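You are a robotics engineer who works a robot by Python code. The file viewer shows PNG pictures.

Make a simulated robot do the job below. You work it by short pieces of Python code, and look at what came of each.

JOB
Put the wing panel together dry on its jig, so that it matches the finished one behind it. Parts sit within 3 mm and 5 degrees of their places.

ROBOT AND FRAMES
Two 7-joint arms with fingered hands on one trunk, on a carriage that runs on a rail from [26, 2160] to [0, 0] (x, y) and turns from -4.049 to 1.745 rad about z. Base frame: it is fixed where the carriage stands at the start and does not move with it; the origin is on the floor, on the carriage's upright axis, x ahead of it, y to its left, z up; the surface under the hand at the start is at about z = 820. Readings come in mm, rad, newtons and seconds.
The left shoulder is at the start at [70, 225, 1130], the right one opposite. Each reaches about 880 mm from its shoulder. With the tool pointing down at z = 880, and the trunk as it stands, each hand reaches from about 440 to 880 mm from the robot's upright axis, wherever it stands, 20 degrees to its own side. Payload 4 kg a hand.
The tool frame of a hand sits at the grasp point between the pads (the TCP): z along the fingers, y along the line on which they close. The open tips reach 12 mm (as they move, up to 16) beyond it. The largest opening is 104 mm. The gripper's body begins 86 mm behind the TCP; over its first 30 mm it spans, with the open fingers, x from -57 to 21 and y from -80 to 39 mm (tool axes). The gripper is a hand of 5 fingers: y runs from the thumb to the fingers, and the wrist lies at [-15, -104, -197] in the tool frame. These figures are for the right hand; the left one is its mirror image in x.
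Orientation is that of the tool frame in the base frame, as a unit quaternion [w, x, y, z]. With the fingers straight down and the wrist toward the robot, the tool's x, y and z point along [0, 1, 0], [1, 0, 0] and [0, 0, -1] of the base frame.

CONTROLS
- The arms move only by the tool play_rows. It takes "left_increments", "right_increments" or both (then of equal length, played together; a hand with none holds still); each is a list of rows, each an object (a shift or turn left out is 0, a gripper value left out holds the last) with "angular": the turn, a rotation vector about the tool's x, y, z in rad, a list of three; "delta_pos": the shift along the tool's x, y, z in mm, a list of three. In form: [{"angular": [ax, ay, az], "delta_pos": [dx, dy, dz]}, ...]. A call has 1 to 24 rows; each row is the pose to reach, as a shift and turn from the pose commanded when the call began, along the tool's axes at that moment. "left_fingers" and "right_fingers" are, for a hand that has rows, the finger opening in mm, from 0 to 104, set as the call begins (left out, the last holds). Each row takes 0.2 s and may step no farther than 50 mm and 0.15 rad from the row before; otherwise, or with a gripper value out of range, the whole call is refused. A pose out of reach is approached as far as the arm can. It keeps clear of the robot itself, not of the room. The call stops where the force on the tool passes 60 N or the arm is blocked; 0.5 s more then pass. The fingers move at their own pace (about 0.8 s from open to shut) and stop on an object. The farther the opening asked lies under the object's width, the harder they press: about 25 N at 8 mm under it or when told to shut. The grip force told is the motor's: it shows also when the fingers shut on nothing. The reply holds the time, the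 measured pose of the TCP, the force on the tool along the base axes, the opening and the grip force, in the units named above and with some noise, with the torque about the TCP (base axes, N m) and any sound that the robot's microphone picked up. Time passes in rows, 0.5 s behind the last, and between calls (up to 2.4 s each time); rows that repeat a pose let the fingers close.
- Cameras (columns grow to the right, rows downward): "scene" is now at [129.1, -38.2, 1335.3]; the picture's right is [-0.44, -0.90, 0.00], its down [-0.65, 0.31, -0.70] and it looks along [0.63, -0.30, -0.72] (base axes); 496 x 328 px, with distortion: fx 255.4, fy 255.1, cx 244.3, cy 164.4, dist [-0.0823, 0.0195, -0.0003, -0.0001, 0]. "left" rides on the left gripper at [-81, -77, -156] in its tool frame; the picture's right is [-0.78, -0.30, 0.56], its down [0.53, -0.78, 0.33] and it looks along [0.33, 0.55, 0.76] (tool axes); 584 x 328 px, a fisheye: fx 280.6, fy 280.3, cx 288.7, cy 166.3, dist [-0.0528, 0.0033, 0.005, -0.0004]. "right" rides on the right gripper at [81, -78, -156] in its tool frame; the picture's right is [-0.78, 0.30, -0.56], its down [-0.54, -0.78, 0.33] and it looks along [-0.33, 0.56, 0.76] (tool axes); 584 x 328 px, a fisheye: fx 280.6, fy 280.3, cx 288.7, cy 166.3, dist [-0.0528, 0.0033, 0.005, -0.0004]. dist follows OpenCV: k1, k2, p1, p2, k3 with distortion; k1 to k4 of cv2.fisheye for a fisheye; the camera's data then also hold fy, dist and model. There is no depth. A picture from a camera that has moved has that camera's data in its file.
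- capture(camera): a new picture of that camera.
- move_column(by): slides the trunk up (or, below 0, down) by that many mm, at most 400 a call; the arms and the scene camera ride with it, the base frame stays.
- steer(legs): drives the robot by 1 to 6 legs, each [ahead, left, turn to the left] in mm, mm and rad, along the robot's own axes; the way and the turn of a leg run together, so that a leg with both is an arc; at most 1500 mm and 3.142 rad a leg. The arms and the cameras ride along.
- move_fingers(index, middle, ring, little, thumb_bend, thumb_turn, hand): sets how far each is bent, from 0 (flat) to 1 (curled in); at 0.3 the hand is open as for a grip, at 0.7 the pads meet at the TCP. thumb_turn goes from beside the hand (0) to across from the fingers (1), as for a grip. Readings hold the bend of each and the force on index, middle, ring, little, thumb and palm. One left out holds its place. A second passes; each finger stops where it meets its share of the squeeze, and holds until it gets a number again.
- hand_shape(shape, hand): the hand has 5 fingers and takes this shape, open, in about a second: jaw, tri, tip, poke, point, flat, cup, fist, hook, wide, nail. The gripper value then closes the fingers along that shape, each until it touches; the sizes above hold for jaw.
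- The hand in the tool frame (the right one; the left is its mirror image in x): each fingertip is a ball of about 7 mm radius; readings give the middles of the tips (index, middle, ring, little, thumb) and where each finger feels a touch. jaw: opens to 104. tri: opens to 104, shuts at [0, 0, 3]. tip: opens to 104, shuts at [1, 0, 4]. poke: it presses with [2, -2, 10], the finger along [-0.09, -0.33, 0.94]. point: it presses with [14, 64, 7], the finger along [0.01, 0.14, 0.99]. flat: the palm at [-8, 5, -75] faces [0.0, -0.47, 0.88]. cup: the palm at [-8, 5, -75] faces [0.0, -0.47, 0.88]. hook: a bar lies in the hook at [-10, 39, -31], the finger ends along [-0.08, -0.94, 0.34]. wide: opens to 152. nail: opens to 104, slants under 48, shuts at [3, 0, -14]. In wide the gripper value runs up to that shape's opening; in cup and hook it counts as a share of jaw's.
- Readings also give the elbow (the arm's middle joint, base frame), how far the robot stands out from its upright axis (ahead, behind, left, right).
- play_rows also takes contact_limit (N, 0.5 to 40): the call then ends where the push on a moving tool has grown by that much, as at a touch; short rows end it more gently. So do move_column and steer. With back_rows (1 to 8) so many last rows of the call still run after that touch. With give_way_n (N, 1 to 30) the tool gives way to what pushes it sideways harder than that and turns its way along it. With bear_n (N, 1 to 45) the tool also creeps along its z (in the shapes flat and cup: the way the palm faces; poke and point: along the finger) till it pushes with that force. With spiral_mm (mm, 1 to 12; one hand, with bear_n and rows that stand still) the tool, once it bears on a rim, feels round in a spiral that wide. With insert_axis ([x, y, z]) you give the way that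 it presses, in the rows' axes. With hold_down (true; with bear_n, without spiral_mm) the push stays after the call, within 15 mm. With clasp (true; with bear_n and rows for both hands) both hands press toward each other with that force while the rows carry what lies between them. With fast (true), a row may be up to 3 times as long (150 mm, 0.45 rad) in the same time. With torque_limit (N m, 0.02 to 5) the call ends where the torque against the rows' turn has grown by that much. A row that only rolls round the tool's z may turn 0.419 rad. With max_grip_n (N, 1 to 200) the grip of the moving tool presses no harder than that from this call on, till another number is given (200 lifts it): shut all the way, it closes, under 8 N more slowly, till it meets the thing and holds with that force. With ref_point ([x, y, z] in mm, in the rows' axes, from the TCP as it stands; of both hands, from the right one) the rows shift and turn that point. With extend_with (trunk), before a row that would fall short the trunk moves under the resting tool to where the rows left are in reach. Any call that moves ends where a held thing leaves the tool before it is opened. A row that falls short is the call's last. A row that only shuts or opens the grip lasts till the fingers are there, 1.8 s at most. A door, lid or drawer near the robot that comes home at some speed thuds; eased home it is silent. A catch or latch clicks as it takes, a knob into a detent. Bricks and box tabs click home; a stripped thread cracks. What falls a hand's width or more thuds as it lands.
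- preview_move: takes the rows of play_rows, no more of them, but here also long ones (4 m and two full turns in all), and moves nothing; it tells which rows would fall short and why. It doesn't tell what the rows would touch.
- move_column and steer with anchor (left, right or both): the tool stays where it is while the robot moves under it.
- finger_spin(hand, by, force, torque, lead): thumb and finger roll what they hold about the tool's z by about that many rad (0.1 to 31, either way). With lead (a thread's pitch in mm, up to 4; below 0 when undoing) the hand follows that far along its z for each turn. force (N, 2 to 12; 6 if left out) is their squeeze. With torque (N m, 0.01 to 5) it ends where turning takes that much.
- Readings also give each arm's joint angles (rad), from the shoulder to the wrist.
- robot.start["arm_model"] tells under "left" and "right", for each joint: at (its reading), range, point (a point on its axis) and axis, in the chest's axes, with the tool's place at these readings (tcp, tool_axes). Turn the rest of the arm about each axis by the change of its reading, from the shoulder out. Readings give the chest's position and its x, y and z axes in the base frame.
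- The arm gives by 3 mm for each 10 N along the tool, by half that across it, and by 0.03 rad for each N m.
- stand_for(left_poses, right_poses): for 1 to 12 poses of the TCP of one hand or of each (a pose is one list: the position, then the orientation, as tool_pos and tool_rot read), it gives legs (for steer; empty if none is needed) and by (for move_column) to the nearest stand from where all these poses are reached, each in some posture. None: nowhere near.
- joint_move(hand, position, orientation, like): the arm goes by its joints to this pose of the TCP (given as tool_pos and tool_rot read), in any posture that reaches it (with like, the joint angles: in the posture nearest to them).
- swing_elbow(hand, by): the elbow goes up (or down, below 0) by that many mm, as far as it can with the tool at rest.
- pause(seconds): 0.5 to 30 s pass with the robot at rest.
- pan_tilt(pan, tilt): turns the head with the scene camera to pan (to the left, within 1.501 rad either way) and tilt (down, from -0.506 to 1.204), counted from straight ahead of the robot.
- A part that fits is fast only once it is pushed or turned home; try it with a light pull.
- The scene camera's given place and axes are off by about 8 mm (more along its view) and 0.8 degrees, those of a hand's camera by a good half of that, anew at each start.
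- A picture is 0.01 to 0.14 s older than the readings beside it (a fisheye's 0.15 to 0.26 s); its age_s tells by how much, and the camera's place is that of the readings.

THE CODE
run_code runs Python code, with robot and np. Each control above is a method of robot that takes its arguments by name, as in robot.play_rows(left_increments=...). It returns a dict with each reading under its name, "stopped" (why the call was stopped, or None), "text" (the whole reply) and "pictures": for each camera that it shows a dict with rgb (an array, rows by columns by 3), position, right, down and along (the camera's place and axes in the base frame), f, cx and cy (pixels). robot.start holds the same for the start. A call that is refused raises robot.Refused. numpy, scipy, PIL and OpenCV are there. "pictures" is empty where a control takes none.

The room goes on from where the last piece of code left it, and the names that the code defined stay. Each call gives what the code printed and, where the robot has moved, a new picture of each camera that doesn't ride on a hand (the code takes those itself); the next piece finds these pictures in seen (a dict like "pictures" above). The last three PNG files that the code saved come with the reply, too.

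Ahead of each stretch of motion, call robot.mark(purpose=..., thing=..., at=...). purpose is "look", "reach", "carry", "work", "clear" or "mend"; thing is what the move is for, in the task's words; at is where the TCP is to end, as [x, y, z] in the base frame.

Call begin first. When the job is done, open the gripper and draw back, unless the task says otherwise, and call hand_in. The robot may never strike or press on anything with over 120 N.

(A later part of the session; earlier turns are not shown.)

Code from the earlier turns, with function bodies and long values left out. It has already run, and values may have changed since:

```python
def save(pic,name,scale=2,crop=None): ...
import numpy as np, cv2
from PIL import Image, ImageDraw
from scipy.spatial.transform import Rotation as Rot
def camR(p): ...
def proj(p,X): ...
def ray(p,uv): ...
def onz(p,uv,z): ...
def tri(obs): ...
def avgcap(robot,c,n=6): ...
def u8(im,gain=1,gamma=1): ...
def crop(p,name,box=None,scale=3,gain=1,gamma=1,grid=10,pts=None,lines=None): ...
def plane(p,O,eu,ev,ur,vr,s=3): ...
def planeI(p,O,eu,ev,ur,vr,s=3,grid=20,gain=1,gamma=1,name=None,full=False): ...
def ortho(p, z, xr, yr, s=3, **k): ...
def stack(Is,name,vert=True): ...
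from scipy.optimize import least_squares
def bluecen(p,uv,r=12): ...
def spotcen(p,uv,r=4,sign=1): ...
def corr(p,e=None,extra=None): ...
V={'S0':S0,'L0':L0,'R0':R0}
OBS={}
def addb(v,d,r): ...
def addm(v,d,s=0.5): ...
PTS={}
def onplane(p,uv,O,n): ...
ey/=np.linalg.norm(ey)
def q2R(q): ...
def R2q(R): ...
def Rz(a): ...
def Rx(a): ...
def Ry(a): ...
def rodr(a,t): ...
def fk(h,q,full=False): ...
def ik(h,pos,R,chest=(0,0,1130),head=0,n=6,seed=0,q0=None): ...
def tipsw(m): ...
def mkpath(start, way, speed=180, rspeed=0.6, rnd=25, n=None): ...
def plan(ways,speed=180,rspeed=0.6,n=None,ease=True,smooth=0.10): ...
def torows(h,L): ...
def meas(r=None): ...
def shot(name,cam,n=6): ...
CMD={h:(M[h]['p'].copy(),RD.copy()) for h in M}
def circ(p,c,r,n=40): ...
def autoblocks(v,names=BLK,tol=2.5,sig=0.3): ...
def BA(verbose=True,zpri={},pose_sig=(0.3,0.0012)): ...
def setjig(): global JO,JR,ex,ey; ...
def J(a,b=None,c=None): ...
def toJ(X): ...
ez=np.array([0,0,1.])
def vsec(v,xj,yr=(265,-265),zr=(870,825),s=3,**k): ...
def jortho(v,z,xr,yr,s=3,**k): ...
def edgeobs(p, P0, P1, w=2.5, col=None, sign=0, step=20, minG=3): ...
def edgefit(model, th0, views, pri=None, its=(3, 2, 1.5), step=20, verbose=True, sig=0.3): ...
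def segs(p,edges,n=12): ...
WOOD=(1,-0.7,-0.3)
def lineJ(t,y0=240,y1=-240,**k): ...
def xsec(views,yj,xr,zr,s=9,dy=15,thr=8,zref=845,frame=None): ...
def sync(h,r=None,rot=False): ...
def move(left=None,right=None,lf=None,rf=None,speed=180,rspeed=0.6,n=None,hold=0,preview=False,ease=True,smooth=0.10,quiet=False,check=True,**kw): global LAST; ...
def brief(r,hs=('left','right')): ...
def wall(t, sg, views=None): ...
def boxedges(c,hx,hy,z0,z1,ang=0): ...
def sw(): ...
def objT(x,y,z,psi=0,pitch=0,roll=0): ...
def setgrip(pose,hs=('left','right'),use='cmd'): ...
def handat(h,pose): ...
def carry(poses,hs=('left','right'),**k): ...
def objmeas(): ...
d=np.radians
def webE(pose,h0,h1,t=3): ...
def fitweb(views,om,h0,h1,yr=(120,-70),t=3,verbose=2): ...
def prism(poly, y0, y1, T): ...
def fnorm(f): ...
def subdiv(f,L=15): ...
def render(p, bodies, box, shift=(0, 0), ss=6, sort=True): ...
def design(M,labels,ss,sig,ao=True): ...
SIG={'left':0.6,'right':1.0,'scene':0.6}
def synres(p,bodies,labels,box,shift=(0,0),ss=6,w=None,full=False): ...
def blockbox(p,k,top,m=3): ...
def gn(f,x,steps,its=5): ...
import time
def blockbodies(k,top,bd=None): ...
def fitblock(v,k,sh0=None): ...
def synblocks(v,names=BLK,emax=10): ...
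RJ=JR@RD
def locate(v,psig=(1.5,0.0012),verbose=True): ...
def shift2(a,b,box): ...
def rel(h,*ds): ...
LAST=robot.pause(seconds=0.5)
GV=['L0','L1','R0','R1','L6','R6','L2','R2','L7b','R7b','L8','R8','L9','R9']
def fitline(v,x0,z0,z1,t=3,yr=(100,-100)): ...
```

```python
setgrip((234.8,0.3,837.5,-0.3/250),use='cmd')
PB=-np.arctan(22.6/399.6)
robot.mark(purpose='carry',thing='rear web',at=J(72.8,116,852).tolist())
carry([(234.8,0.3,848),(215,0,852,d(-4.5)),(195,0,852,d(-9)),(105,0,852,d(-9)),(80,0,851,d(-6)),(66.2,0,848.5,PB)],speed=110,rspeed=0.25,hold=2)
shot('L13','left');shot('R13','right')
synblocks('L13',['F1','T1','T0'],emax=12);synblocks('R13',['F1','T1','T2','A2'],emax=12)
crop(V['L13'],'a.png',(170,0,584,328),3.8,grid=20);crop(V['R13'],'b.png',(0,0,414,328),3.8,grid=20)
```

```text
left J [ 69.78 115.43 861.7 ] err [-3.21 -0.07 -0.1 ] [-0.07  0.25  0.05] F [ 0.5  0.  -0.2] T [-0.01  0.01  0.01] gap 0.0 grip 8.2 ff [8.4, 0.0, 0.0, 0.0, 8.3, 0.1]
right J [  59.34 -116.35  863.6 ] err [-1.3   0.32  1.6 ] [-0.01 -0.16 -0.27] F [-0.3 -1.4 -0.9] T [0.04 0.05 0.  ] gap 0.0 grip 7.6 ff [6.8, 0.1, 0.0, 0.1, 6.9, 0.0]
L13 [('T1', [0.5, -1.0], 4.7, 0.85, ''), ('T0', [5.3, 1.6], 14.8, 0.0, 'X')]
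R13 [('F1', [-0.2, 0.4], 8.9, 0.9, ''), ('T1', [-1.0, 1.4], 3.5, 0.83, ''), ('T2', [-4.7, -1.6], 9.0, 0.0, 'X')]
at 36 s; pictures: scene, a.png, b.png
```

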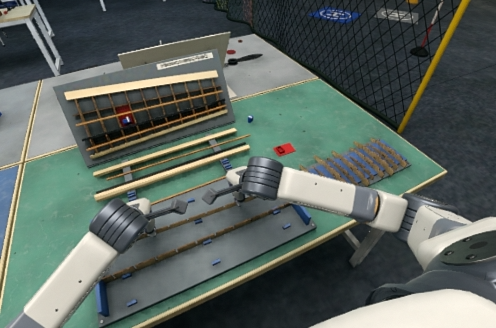

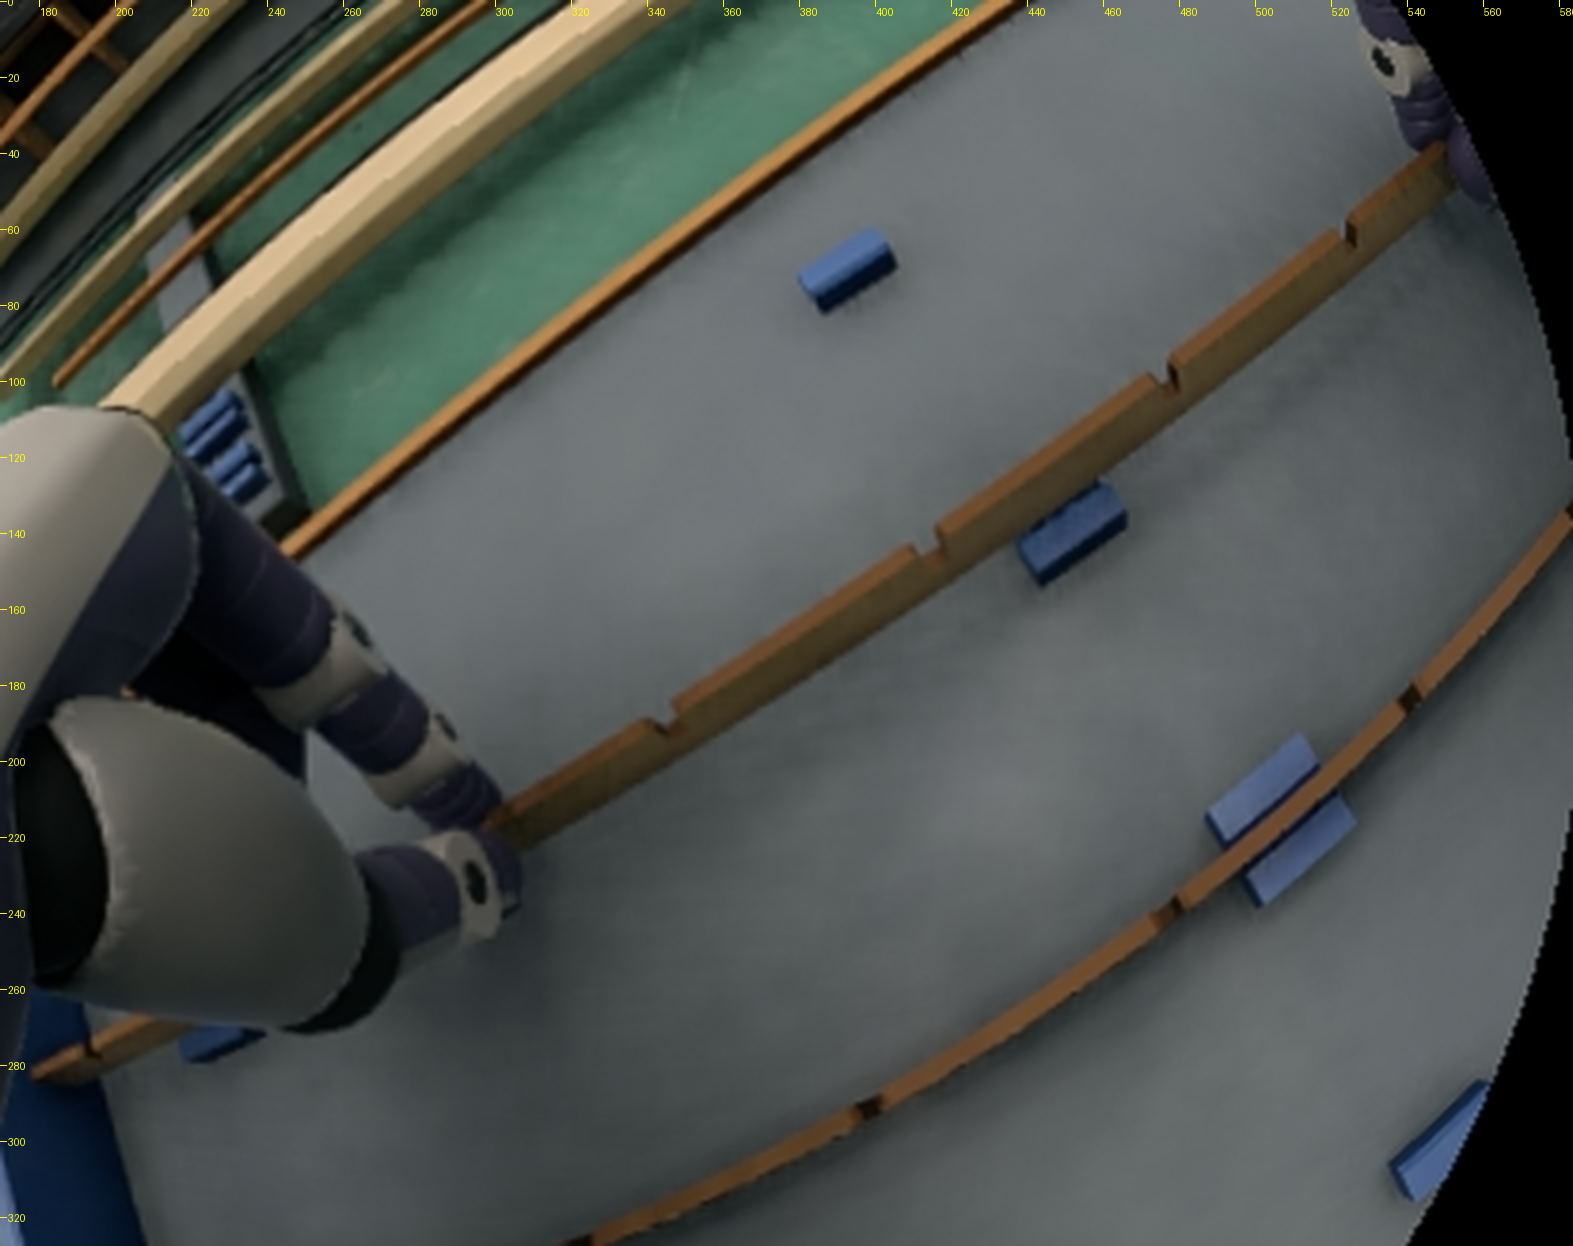

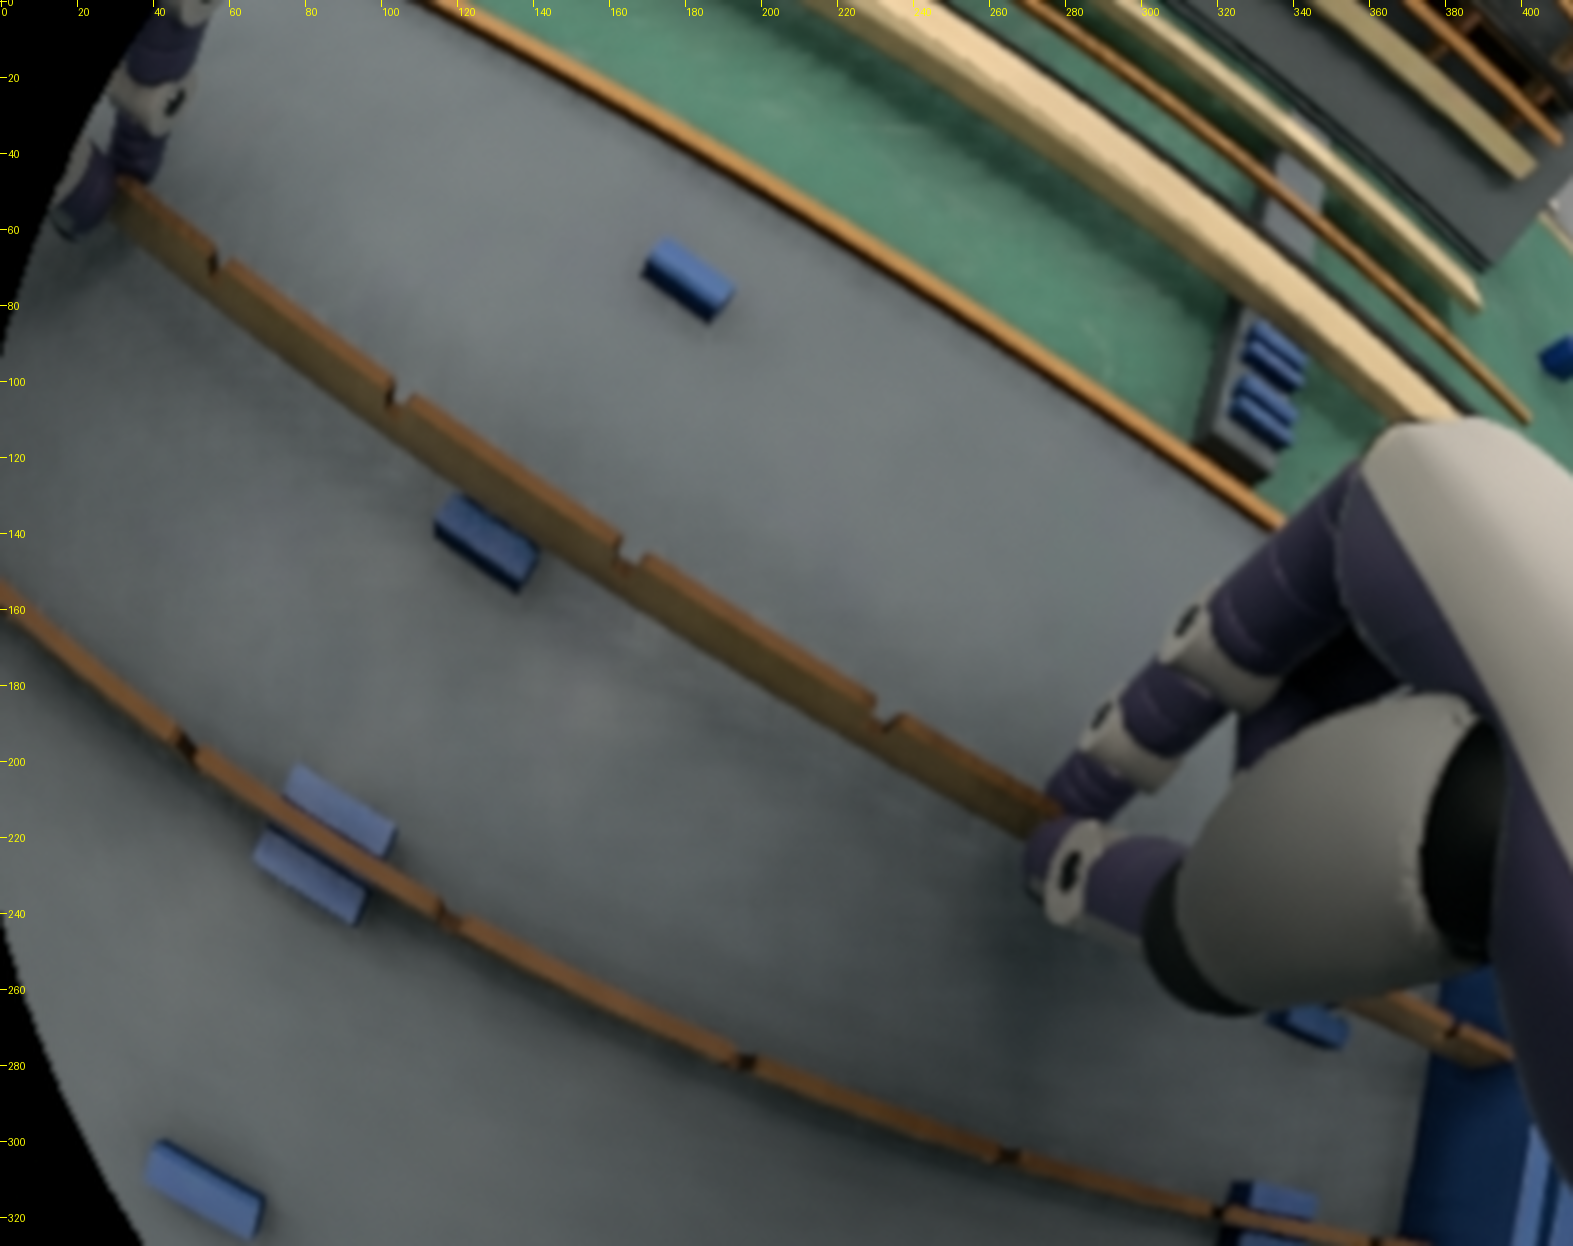

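```python
lib14=r'''
WD={'A':dict(h0=26.0,h1=15.0,sb=6.5,w0=3.6,w1=5.4,fz=4.),'B':dict(h0=14.,h1=14.,sb=6.5,w0=3.6,w1=5.4,fz=4.)}
ZB=837.7
def webpose(k): return (0,0,ZB,0,0,0) if k=='A' else (66.2,0,ZB,PB,0,0)
def extrude(poly,t,T,c,lab0=0,axis=0):
    # poly (s,z) counter-clockwise; extruded along local x by +-t/2 ; returns one body in drawing order for a camera at c
    poly=np.array(poly,float);n=len(poly)
    A=T(np.stack([np.full(n,-t/2),poly[:,0],poly[:,1]],1));B=T(np.stack([np.full(n,t/2),poly[:,0],poly[:,1]],1));F=[]
    for i in range(n):
        j=(i+1)%n;f=np.array([A[i],A[j],B[j],B[i]]);e=poly[j]-poly[i];nz=-e[0]/np.linalg.norm(e)
        F.append((f,lab0+(2 if nz>0.5 else (3 if e[1]>0 else 4))))
    F.sort(key=lambda f:-np.linalg.norm(f[0].mean(0)-c))
    return F+[(A[::-1],lab0+1),(B,lab0+1)]
def webpoly(wd,y0=-249.3,y1=249.3,sc=1.0):
    H=lambda y:(wd['h0']+wd['h1'])/2+(wd['h0']-wd['h1'])*y/500
    P=[(y0,0),(y1,0),(y1,H(y1))]
    for y in np.arange(225,-226,-50.)*sc:
        if y0+4<y<y1-4:
            a,b=wd['w0']/2,wd['w1']/2;h=H(y)
            P+=[(y+b,H(y+b)),(y+a,h-wd['fz']),(y+a,wd['sb']),(y-a,wd['sb']),(y-a,h-wd['fz']),(y-b,H(y-b))]
    return P+[(y0,H(y0))]
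def webbody(k,c,pose=None,y0=-249.3,y1=249.3,wd=None,lab0=10):
    O,Ro=objT(*(pose if pose is not None else webpose(k)));return extrude(webpoly(wd or WD[k],y0,y1,1 if k=='A' else 1.0016),3.0,lambda X:O+X@Ro.T,c,lab0)
def winbox(p,X,m=3):
    uv=proj(p,X);H,W=p['rgb'].shape[:2];c=X.mean(0)-p['position']
    if c@p['along']<0.35*np.linalg.norm(c): return None
    if p['model']=='fisheye' and np.hypot(*(uv-[p['cx'],p['cy']]).T).max()>288: return None
    lo=np.floor(uv.min(0)).astype(int);hi=np.ceil(uv.max(0)).astype(int)+1
    if lo.min()<0 or hi[0]>W or hi[1]>H: return None
    return (max(lo[0]-m,0),max(lo[1]-m,0),min(hi[0]+m,W),min(hi[1]+m,H))
def synres2(p,bodies,labels,box,shift=(0,0),ss=6,full=False,ao=False):
    A=design(render(p,bodies,box,shift,ss,sort=False),labels,ss,SIG[p['cam']],ao);x0,y0,x1,y1=box
    Y=np.asarray(p['rgb'],np.float32)[y0:y1,x0:x1].reshape(-1,3)
    co=np.linalg.solve(A.T@A+1e-2*np.eye(A.shape[1]),A.T@Y);r=A@co-Y
    return (r,(A@co).reshape(y1-y0,x1-x0,3),co) if full else r
def slotpt(k,i,pose=None):
    O,Ro=objT(*(pose if pose is not None else webpose(k)));y=(225-50*i)*(1 if k=='A' else 1.0016);wd=WD[k]
    h=(wd['h0']+wd['h1'])/2+(wd['h0']-wd['h1'])*y/500
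    return O+Ro@np.array([0,y,h]),O+np.array([[a,y+b,z] for a in(-1.5,1.5) for b in (-5,5) for z in (h,wd['sb'])])@Ro.T,y
def fitslot(v,k,i,pose=None,sh0=None,rng=3,wd=None):
    p=corr(V[v]);X,cs,y=slotpt(k,i,pose);box=winbox(p,cs,4)
    if box is None: return None
    B=[webbody(k,p['position'],pose,max(y-45,-249.3),min(y+45,249.3),wd)];f=lambda s:synres2(p,B,[11,12,13,14],box,s,ao=True)
    if sh0 is None:
        g=[(a,b) for a in np.arange(-rng,rng+.1,1.5) for b in np.arange(-rng,rng+.1,1.5)];sh0=min(g,key=lambda s:(f(np.array(s))**2).sum())
    s,e=gn(f,sh0,0.3);r,im,co=synres2(p,B,[11,12,13,14],box,s,full=True,ao=True)
    return dict(s=s,e=e,box=box,im=im,uv=proj(p,X)+s,X=X,wood=co[1,0]-co[1,2])
def showfits(L,name,sc=6):
    Is=[]
    for v,f in L:
        b=f['box'];w=np.concatenate([np.asarray(V[v]['rgb'])[b[1]:b[3],b[0]:b[2]],f['im']],0);Is.append(Image.fromarray(cv2.resize(u8(w,gamma=0.7),None,fx=sc,fy=sc,interpolation=cv2.INTER_NEAREST)))
    return stack(Is,name,False)
'''
open('lib14.py','w').write(lib14);exec(lib14)
t0=time.time()
its=[(v,'A',i) for v in ['L10','R10'] for i in range(2,7)]
fs={i:fitslot(*i) for i in its};its=[i for i in its if fs[i] is not None]
keys=['h0','h1','sb','w0','w1','fz']
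for rep in range(2):
    def f(x):
        wd=dict(zip(keys,x));r=[]
        for v,k,i in its:
            p=corr(V[v]);y=225-50*i;r.append(synres2(p,[webbody(k,p['position'],None,y-45,y+45,wd)],[11,12,13,14],fs[(v,k,i)]['box'],fs[(v,k,i)]['s'],ao=True))
        return np.concatenate(r)
    x,e=gn(f,[WD['A'][k] for k in keys],[.4,.4,.4,.2,.2,.8],3);WD['A'].update(zip(keys,x));print(x,e)
    fs={i:fitslot(*i,sh0=fs[i]['s']) for i in its}
for i in its: print(i,fs[i]['s'],round(fs[i]['e'],1))
showfits([(i[0],fs[i]) for i in its],'a.png');print(time.time()-t0)
```

```text
[26.32 14.82  8.65  2.93  4.66 13.54] 6.7951711587495325
[26.35 15.23  9.37  3.31  4.73 17.05] 6.369245750981958
('L10', 'A', 2) [0.93 0.11] 5.3
('L10', 'A', 3) [0.88 0.24] 7.2
('L10', 'A', 4) [0.6  0.49] 6.5
('L10', 'A', 5) [0.23 1.03] 8.0
('R10', 'A', 3) [-0.33  0.81] 6.8
('R10', 'A', 4) [-0.44  0.75] 6.2
('R10', 'A', 5) [-0.82  0.53] 5.4
('R10', 'A', 6) [-1.04  0.49] 4.8
7.3627965450286865
at 36 s; pictures: a.png
```

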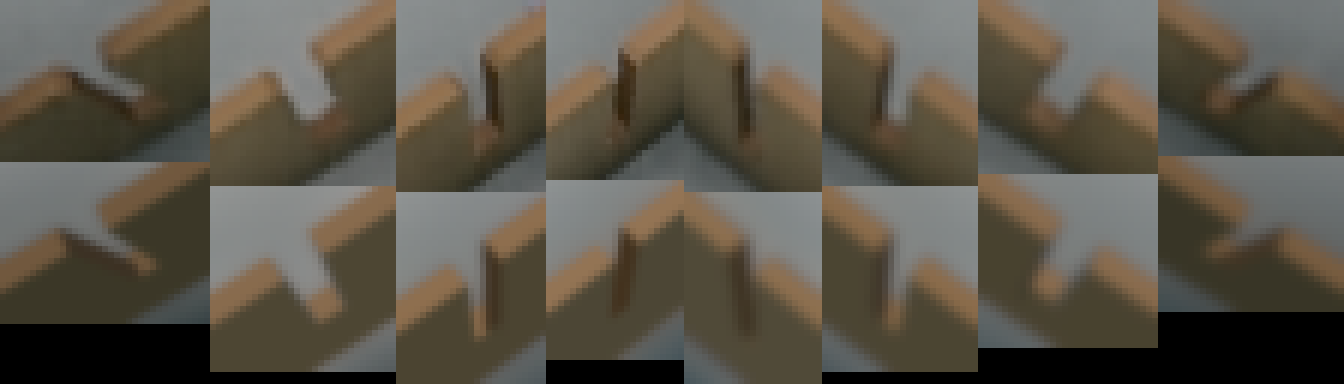

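```python
lib15=r'''
def extrude(poly,t,T,c,lab0=0,labs=None):
    poly=np.array(poly,float);n=len(poly)
    A=T(np.stack([np.full(n,-t/2),poly[:,0],poly[:,1]],1));B=T(np.stack([np.full(n,t/2),poly[:,0],poly[:,1]],1));F=[]
    for i in range(n):
        j=(i+1)%n;f=np.array([A[i],A[j],B[j],B[i]]);e=poly[j]-poly[i];Ln=np.linalg.norm(e)
        if Ln<1e-6: continue
        nz=-e[0]/Ln
        l=(2 if Ln>7 else 5) if nz>0.9 else ((3 if e[1]>0 else 4) if nz<0.05 else (6 if e[1]>0 else 7))
        F.append((f,lab0+l))
    F.sort(key=lambda f:-np.linalg.norm(f[0].mean(0)-c))
    return F+[(A[::-1],lab0+1),(B,lab0+1)]
WL=[11,12,13,14,15,16,17]
def fitslot(v,k,i,pose=None,sh0=None,rng=3,wd=None):
    p=corr(V[v]);X,cs,y=slotpt(k,i,pose);box=winbox(p,cs,4)
    if box is None: return None
    B=[webbody(k,p['position'],pose,max(y-45,-249.3),min(y+45,249.3),wd)];f=lambda s:synres2(p,B,WL,box,s,ao=True)
    if sh0 is None:
        g=[(a,b) for a in np.arange(-rng,rng+.1,1.5) for b in np.arange(-rng,rng+.1,1.5)];sh0=min(g,key=lambda s:(f(np.array(s))**2).sum())
    s,e=gn(f,sh0,0.3);r,im,co=synres2(p,B,WL,box,s,full=True,ao=True)
    return dict(s=s,e=e,box=box,im=im,uv=proj(p,X)+s,X=X,wood=co[1,0]-co[1,2])
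def fitdims(its,k,pose=None,keys=('h0','h1','sb','w0','w1','fz'),reps=3):
    st=dict(h0=.4,h1=.4,sb=.4,w0=.2,w1=.2,fz=.4)
    fs={i:fitslot(*i,pose) for i in its};its=[i for i in its if fs[i] is not None]
    for rep in range(reps):
        def f(x):
            wd={**WD[k],**dict(zip(keys,x))};r=[]
            for v,kk,i in its:
                p=corr(V[v]);y=225-50*i;r.append(synres2(p,[webbody(k,p['position'],pose,y-45,y+45,wd)],WL,fs[(v,k,i)]['box'],fs[(v,k,i)]['s'],ao=True))
            return np.concatenate(r)
        x,e=gn(f,[WD[k][q] for q in keys],[st[q] for q in keys],3);WD[k].update(zip(keys,x));print(x,e)
        fs={i:fitslot(*i,pose,sh0=fs[i]['s']) for i in its}
    for i in its: print(i,fs[i]['s'],round(fs[i]['e'],1))
    return [(i[0],fs[i]) for i in its]
'''
open('lib15.py','w').write(lib15);exec(lib15)
WD['A']=dict(h0=26.3,h1=15.0,sb=6.5,w0=4,w1=5.4,fz=2.5)
I1=showfits(fitdims([(v,'A',i) for v in ['L10','R10'] for i in range(2,7)],'A'),'a.png')
WD['B']=dict(h0=14,h1=14.0,sb=6.5,w0=4,w1=5.4,fz=2.5)
I2=showfits(fitdims([(v,'B',i) for v in ['L11','R11'] for i in range(3,7)],'B',pose=(234.3,0.3,837.5,0,0,0)),'a.png')
stack([I1,I2],'a.png')
```

```text
[26.46 15.1   7.1   4.5   5.44  1.22] 6.07157396553831
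[26.66 15.18  7.29  4.61  5.75  1.07] 5.8986721865604075
[26.95 15.02  7.4   4.69  5.77  1.13] 5.882077479396092
('L10', 'A', 2) [1.3  0.17] 4.7
('L10', 'A', 3) [0.91 0.34] 5.9
('L10', 'A', 4) [0.48 0.6 ] 6.0
('L10', 'A', 5) [0.31 0.85] 7.9
('R10', 'A', 3) [-0.1  1.2] 6.8
('R10', 'A', 4) [-0.27  1.06] 5.8
('R10', 'A', 5) [-0.64  0.71] 4.6
('R10', 'A', 6) [-1.11  0.45] 4.7
[13.87 13.61  7.27  3.89  5.7   1.31] 3.8048798010136013
[13.78 13.51  7.17  3.92  6.04  1.02] 3.736430090211185
[13.56 13.56  7.18  3.94  6.13  0.99] 3.719551425905861
('L11', 'B', 3) [1.72 0.06] 3.9
('L11', 'B', 4) [ 2.   -0.17] 4.1
('L11', 'B', 5) [ 2.12 -0.5 ] 4.2
('L11', 'B', 6) [ 1.86 -0.48] 4.1
('R11', 'B', 3) [-1.89 -1.73] 3.2
('R11', 'B', 4) [-2.44 -2.03] 3.1
('R11', 'B', 5) [-2.53 -1.99] 3.3
('R11', 'B', 6) [-2.11 -1.55] 3.5
at 36 s; pictures: a.png
```

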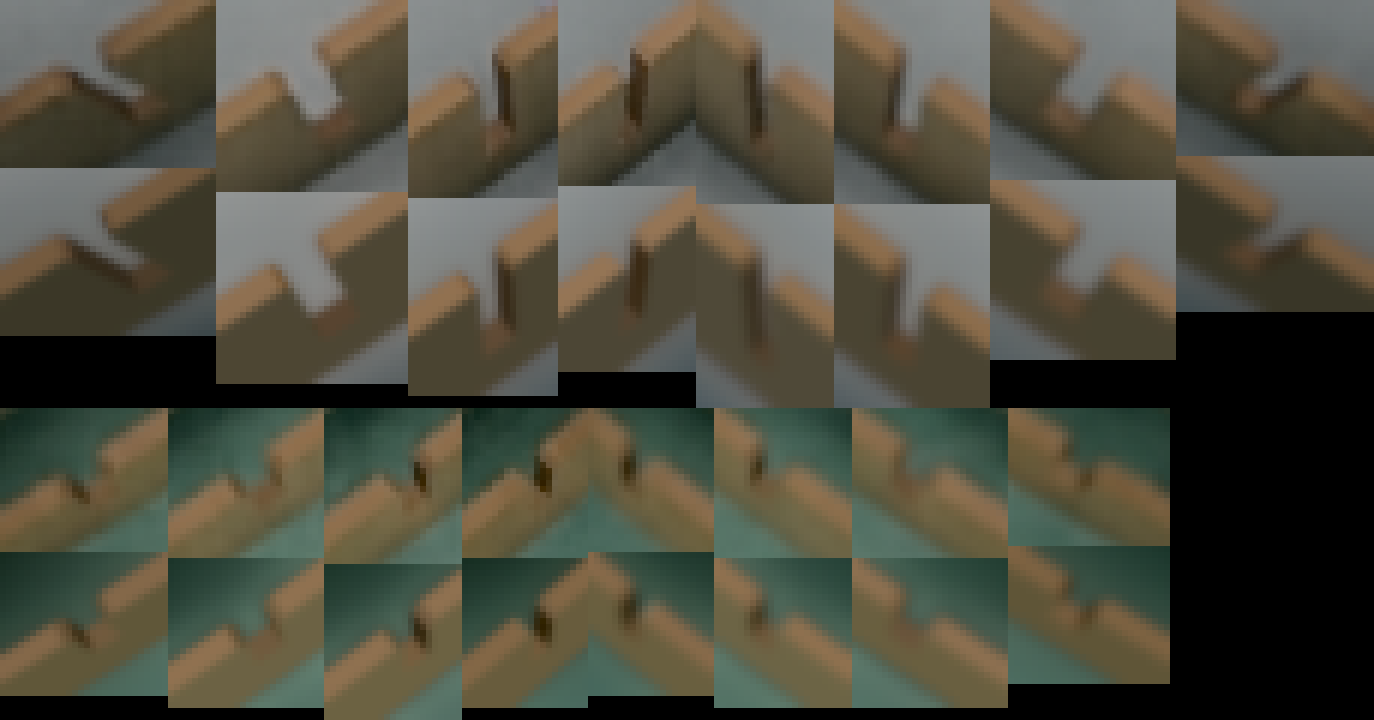

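```python
lib16=r'''
def slotobs(v,k,idx=range(10),emax=9,rng=3):
    out=[]
    for i in idx:
        f=fitslot(v,k,i,rng=rng);key='%s_%d'%(k,i);OBS.pop((v,key),None)
        if f is None: continue
        ok=f['e']<emax and f['wood']>12 and np.abs(f['s']).max()<rng+2
        if ok:
            OBS[(v,key)]=(f['uv'],0.25)
            if key not in PTS: PTS[key]=f['X']
        out.append((i,f['s'].round(1).tolist(),round(float(f['e']),1),'' if ok else 'X'))
    print(v,k,out)
MOUNT={'left':np.array([-80.7,-77.4,-155.9]),'right':np.array([81.1,-77.0,-155.7])}
def tcpcam(v):
    p=V[v];e=p.get('extra');e=np.zeros(6) if e is None else e
    R=Rot.from_rotvec(e[3:]).as_matrix()@p['tR']
    return p['position']+e[:3]-R@MOUNT[p['cam']],R
'''
open('lib16.py','w').write(lib16);exec(lib16)
for v in ['L13','R13']:
    slotobs(v,'A',range(2,8));locate(v);print(toJ(tcpcam(v)[0]))
def heldweb(k,views,pose0,idx=range(3,7),zs=1.0):
    ob=[]
    for v in views:
        for i in idx:
            f=fitslot(v,k,i,pose0)
            if f is not None and f['e']<9 and f['wood']>12: ob.append((v,i,f['uv']))
    pose0=np.array(pose0,float)
    def res(t):
        pose=pose0+[t[0],t[1],t[2],t[3]/250,t[4]/250,0]
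        return np.concatenate([(proj(corr(V[v]),slotpt(k,i,pose)[0])-uv)/0.25 for v,i,uv in ob]+[[t[2]/zs,t[4]/1.5]])
    s=least_squares(res,np.zeros(5),loss='soft_l1');sd=np.sqrt(np.diag(np.linalg.inv(s.jac.T@s.jac)))
    print(views,'dx,dy,dz,yaw*250,pitch*250',s.x,'sd',sd,'res',(res(s.x)[:-2]*.25).round(1));return s.x
for vs in (['L13'],['R13'],['L13','R13']): heldweb('B',vs,(66.2,0,848.5,PB,0,0.03))
def webortho(v,z,yr,psi=PB,x0=66.2):
    Rm=JR@Rz(psi);return planeI(corr(V[v]),J(x0,0,z),Rm[:,1],Rm[:,0],yr,(20,-20),6.8,grid=10,gamma=0.7)
stack([webortho('L13',845,(115,-115)),webortho('R13',845,(115,-115)),webortho('R13',845,(-30,-260)),webortho('L13',845,(260,30))],'a.png')
```

```text
L13 A [(3, [2.3, -0.4], 5.5, ''), (4, [1.5, 0.0], 6.4, ''), (5, [1.7, -0.5], 7.6, '')]
L13 cam [ 0.62  0.81 -0.49] [ 0.02  0.07 -0.03] tcp shift [ 0.47  0.83 -0.56] res [ 0.3  0.1 -0.8  0.4  0.2 -0.4 -0.1 -0.1]
[ 72.4  115.44 861.09]
R13 A [(4, [-1.0, 2.7], 4.9, ''), (5, [-1.3, 2.5], 4.5, ''), (6, [-1.8, 2.1], 4.4, ''), (7, [-1.9, 2.1], 2.9, '')]
R13 cam [ 1.83 -0.21  1.28] [-0.01  0.15  0.08] tcp shift [ 1.55 -0.13  1.1 ] res [-0.2  0.8 -0.2  0.3  0.2 -0.3  0.1 -0.2  0.1 -0.1  0.1 -0.2]
[  59.55 -117.06  864.31]
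['L13'] dx,dy,dz,yaw*250,pitch*250 [-1.26 -0.31  1.37  1.2  -1.33] sd [0.15 0.1  0.28 0.66 1.18] res [-0.   0.   0.  -0.1  0.  -0.  -0.1  0.1]
['R13'] dx,dy,dz,yaw*250,pitch*250 [-1.49  0.02  1.9   0.92 -1.34] sd [0.18 0.11 0.34 0.72 1.3 ] res [-0.1 -0.1  0.1  0.1  0.1 -0.  -0.1 -0. ]
['L13', 'R13'] dx,dy,dz,yaw*250,pitch*250 [-1.45 -0.09  1.84  1.2  -0.97] sd [0.11 0.08 0.19 0.51 0.85] res [-0.5  0.2 -0.2  0.  -0.  -0.   0.   0.1 -0.   0.   0.3  0.2  0.3  0.1  0.  -0. ]
at 36 s; pictures: a.png
```

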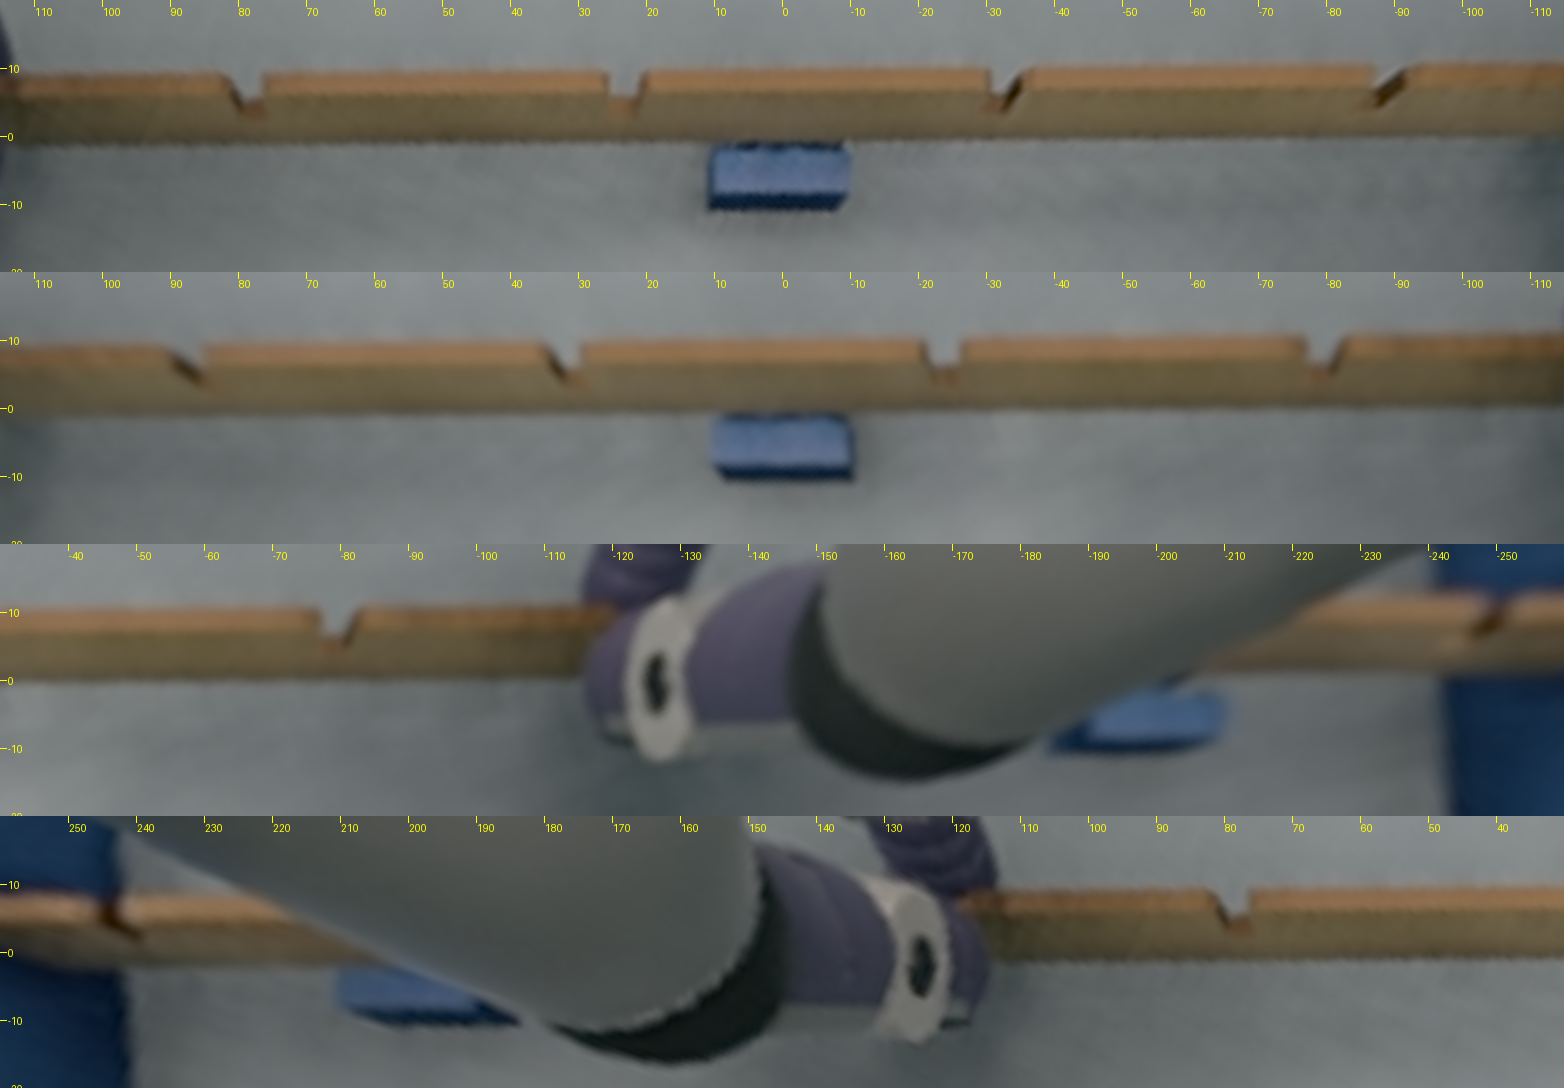

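```python
move(left=rel('left',(2.0,0,-0.5),(2.0,0,-12.3)),right=rel('right',(1.4,0,-3.3),(1.4,0,-15.0)),speed=14,contact_limit=5,ease=False,smooth=0)
LAST=robot.pause(seconds=0.5);brief(LAST)
shot('L14','left');shot('R14','right')
for v in ['L14','R14']:
    synblocks(v,['F1','T1']);slotobs(v,'A',range(2,8));locate(v);print(toJ(tcpcam(v)[0]))
for vs in (['L14'],['R14']): heldweb('B',vs,(66.2,0,838,PB,0,0),zs=3)
stack([webortho('L14',845,(115,-115)),webortho('R14',845,(115,-115)),webortho('R14',845,(-30,-260)),webortho('L14',845,(260,30))],'a.png')
```

```text
left J [ 72.89 114.68 851.3 ] err [-2.1  -0.82  1.8 ] [-0.07  0.41  0.05] F [-0.9  0.  -0.2] T [0.02 0.   0.05] gap 0.0 grip 8.5 ff [7.7, 0.1, 0.0, 0.1, 8.1, 0.1]
right J [  61.12 -114.72  849.7 ] err [-0.92  1.95  2.7 ] [ 0.07 -0.25 -0.27] F [-0.2  1.   2.3] T [-0.04 -0.01  0.  ] gap 0.0 grip 7.6 ff [7.4, 0.0, 0.0, 0.0, 7.7, 0.1]
left J [ 72.99 114.78 851.4 ] err [-2.   -0.72  1.9 ] [-0.07  0.41  0.05] F [ 0.   0.1 -0.7] T [ 0.01 -0.04  0.03] gap 0.0 grip 8.4 ff [7.7, 0.0, 0.0, 0.0, 8.3, 0.0]
right J [  61.12 -114.72  849.7 ] err [-0.92  1.95  2.7 ] [ 0.07 -0.25 -0.27] F [-0.7  0.3  3.2] T [-0.02  0.01  0.03] gap 0.0 grip 8.1 ff [7.4, 0.1, 0.0, 0.0, 7.7, 0.0]
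L14 [('T1', [0.6, 1.1], 5.7, 0.85, '')]
L14 A [(3, [2.3, 1.2], 5.8, ''), (4, [0.3, 2.5], 5.7, ''), (5, [1.0, 1.9], 7.0, '')]
L14 cam [ 1.18 -0.07  0.69] [ 0.03  0.05 -0.03] tcp shift [ 1.09 -0.04  0.65] res [ 0.3  0.1 -1.1  0.4  0.5 -0.7 -0.3 -0. ]
[ 73.86 115.7  850.28]
R14 [('T1', [-1.4, 0.2], 4.2, 0.82, '')]
R14 A [(4, [-1.2, 0.7], 5.4, ''), (5, [-2.1, 0.5], 4.9, ''), (6, [-3.6, -0.0], 5.1, ''), (7, [-3.2, 0.1], 3.6, '')]
R14 cam [ 0.89 -0.98  1.45] [-0.04  0.14  0.03] tcp shift [ 0.56 -1.08  1.34] res [-0.4  0.3 -0.1 -0.2 -0.1 -0.4  0.7  0.1  0.2  0.1]
[  61.07 -116.45  849.74]
['L14'] dx,dy,dz,yaw*250,pitch*250 [ 0.72  0.18 -1.25  1.06  5.22] sd [0.18 0.14 0.58 0.89 2.32] res [-0.  -0.1  0.1  0.1 -0.1  0.9  0.1 -1.6]
['R14'] dx,dy,dz,yaw*250,pitch*250 [ 0.38 -0.51 -0.18 -2.27 -6.72] sd [0.24 0.12 0.48 0.99 2.19] res [-0.2 -0.5  0.9  1.5 -0.1  0.   0.  -0.1]
at 38 s; pictures: scene, a.png
```

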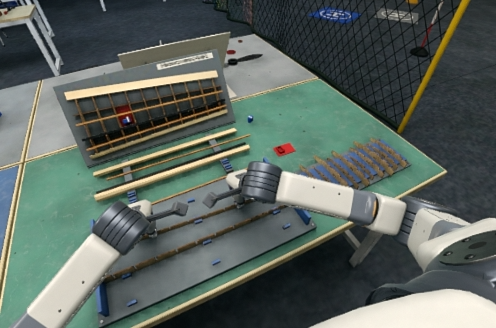

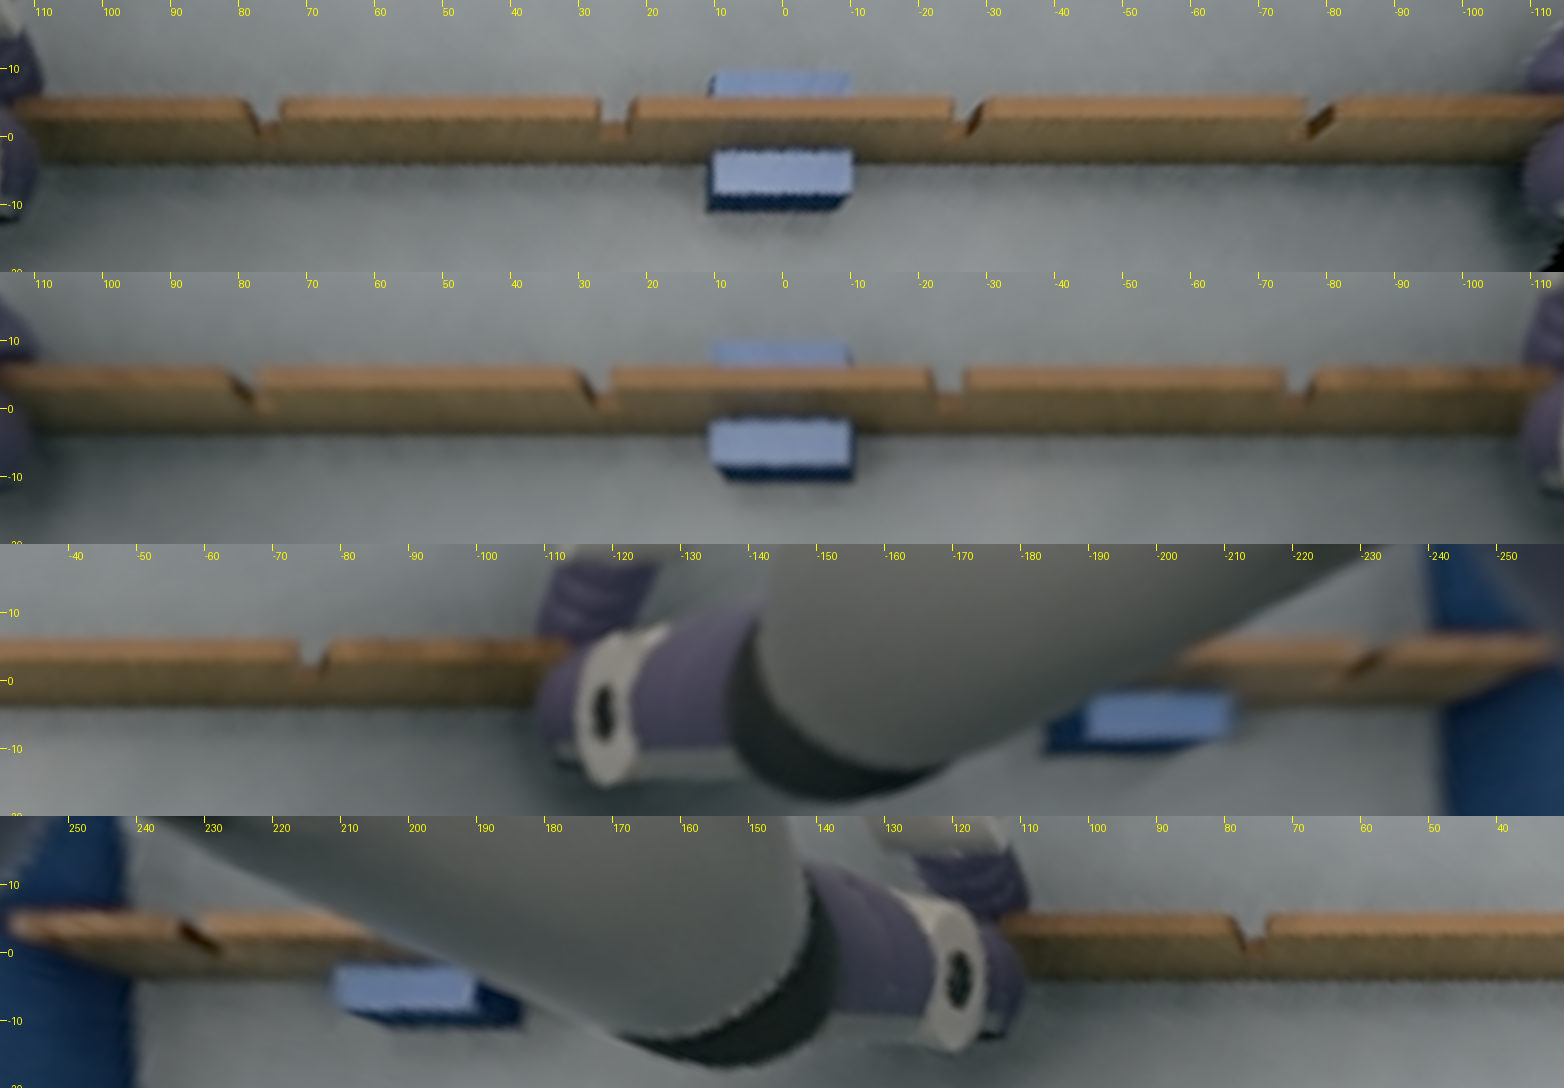

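```python
Is=[]
for v,sg in (('R12',1),('R11',1),('L12',-1)):
    p=corr(V[v],None,np.zeros(6));T,Rt=p['position']*0+ (V[v]['position']-p['tR']@MOUNT[p['cam']]),p['tR']
    Is.append(planeI(p,T+Rt[:,0]*sg*7,Rt[:,1],Rt[:,2],(-50,55),(-90,20),5,grid=10,full=True,gamma=0.7))
stack(Is,'a.png',False)
p=corr(V['L14']);T,Rt=tcpcam('R14')
I1=planeI(p,T+Rt[:,0]*7,Rt[:,1],Rt[:,2],(-50,55),(-70,20),5,grid=10,full=True,gamma=0.6)
p=corr(V['R14']);T,Rt=tcpcam('L14')
I2=planeI(p,T-Rt[:,0]*7,Rt[:,1],Rt[:,2],(-50,55),(-70,20),5,grid=10,full=True,gamma=0.6)
stack([I1,I2],'b.png',False)
jortho('R1',835,(-80,160),(-700,-300),3.8,grid=20,name='c.png',gamma=0.8)
```

```text
at 38 s; pictures: a.png, b.png, c.png
```

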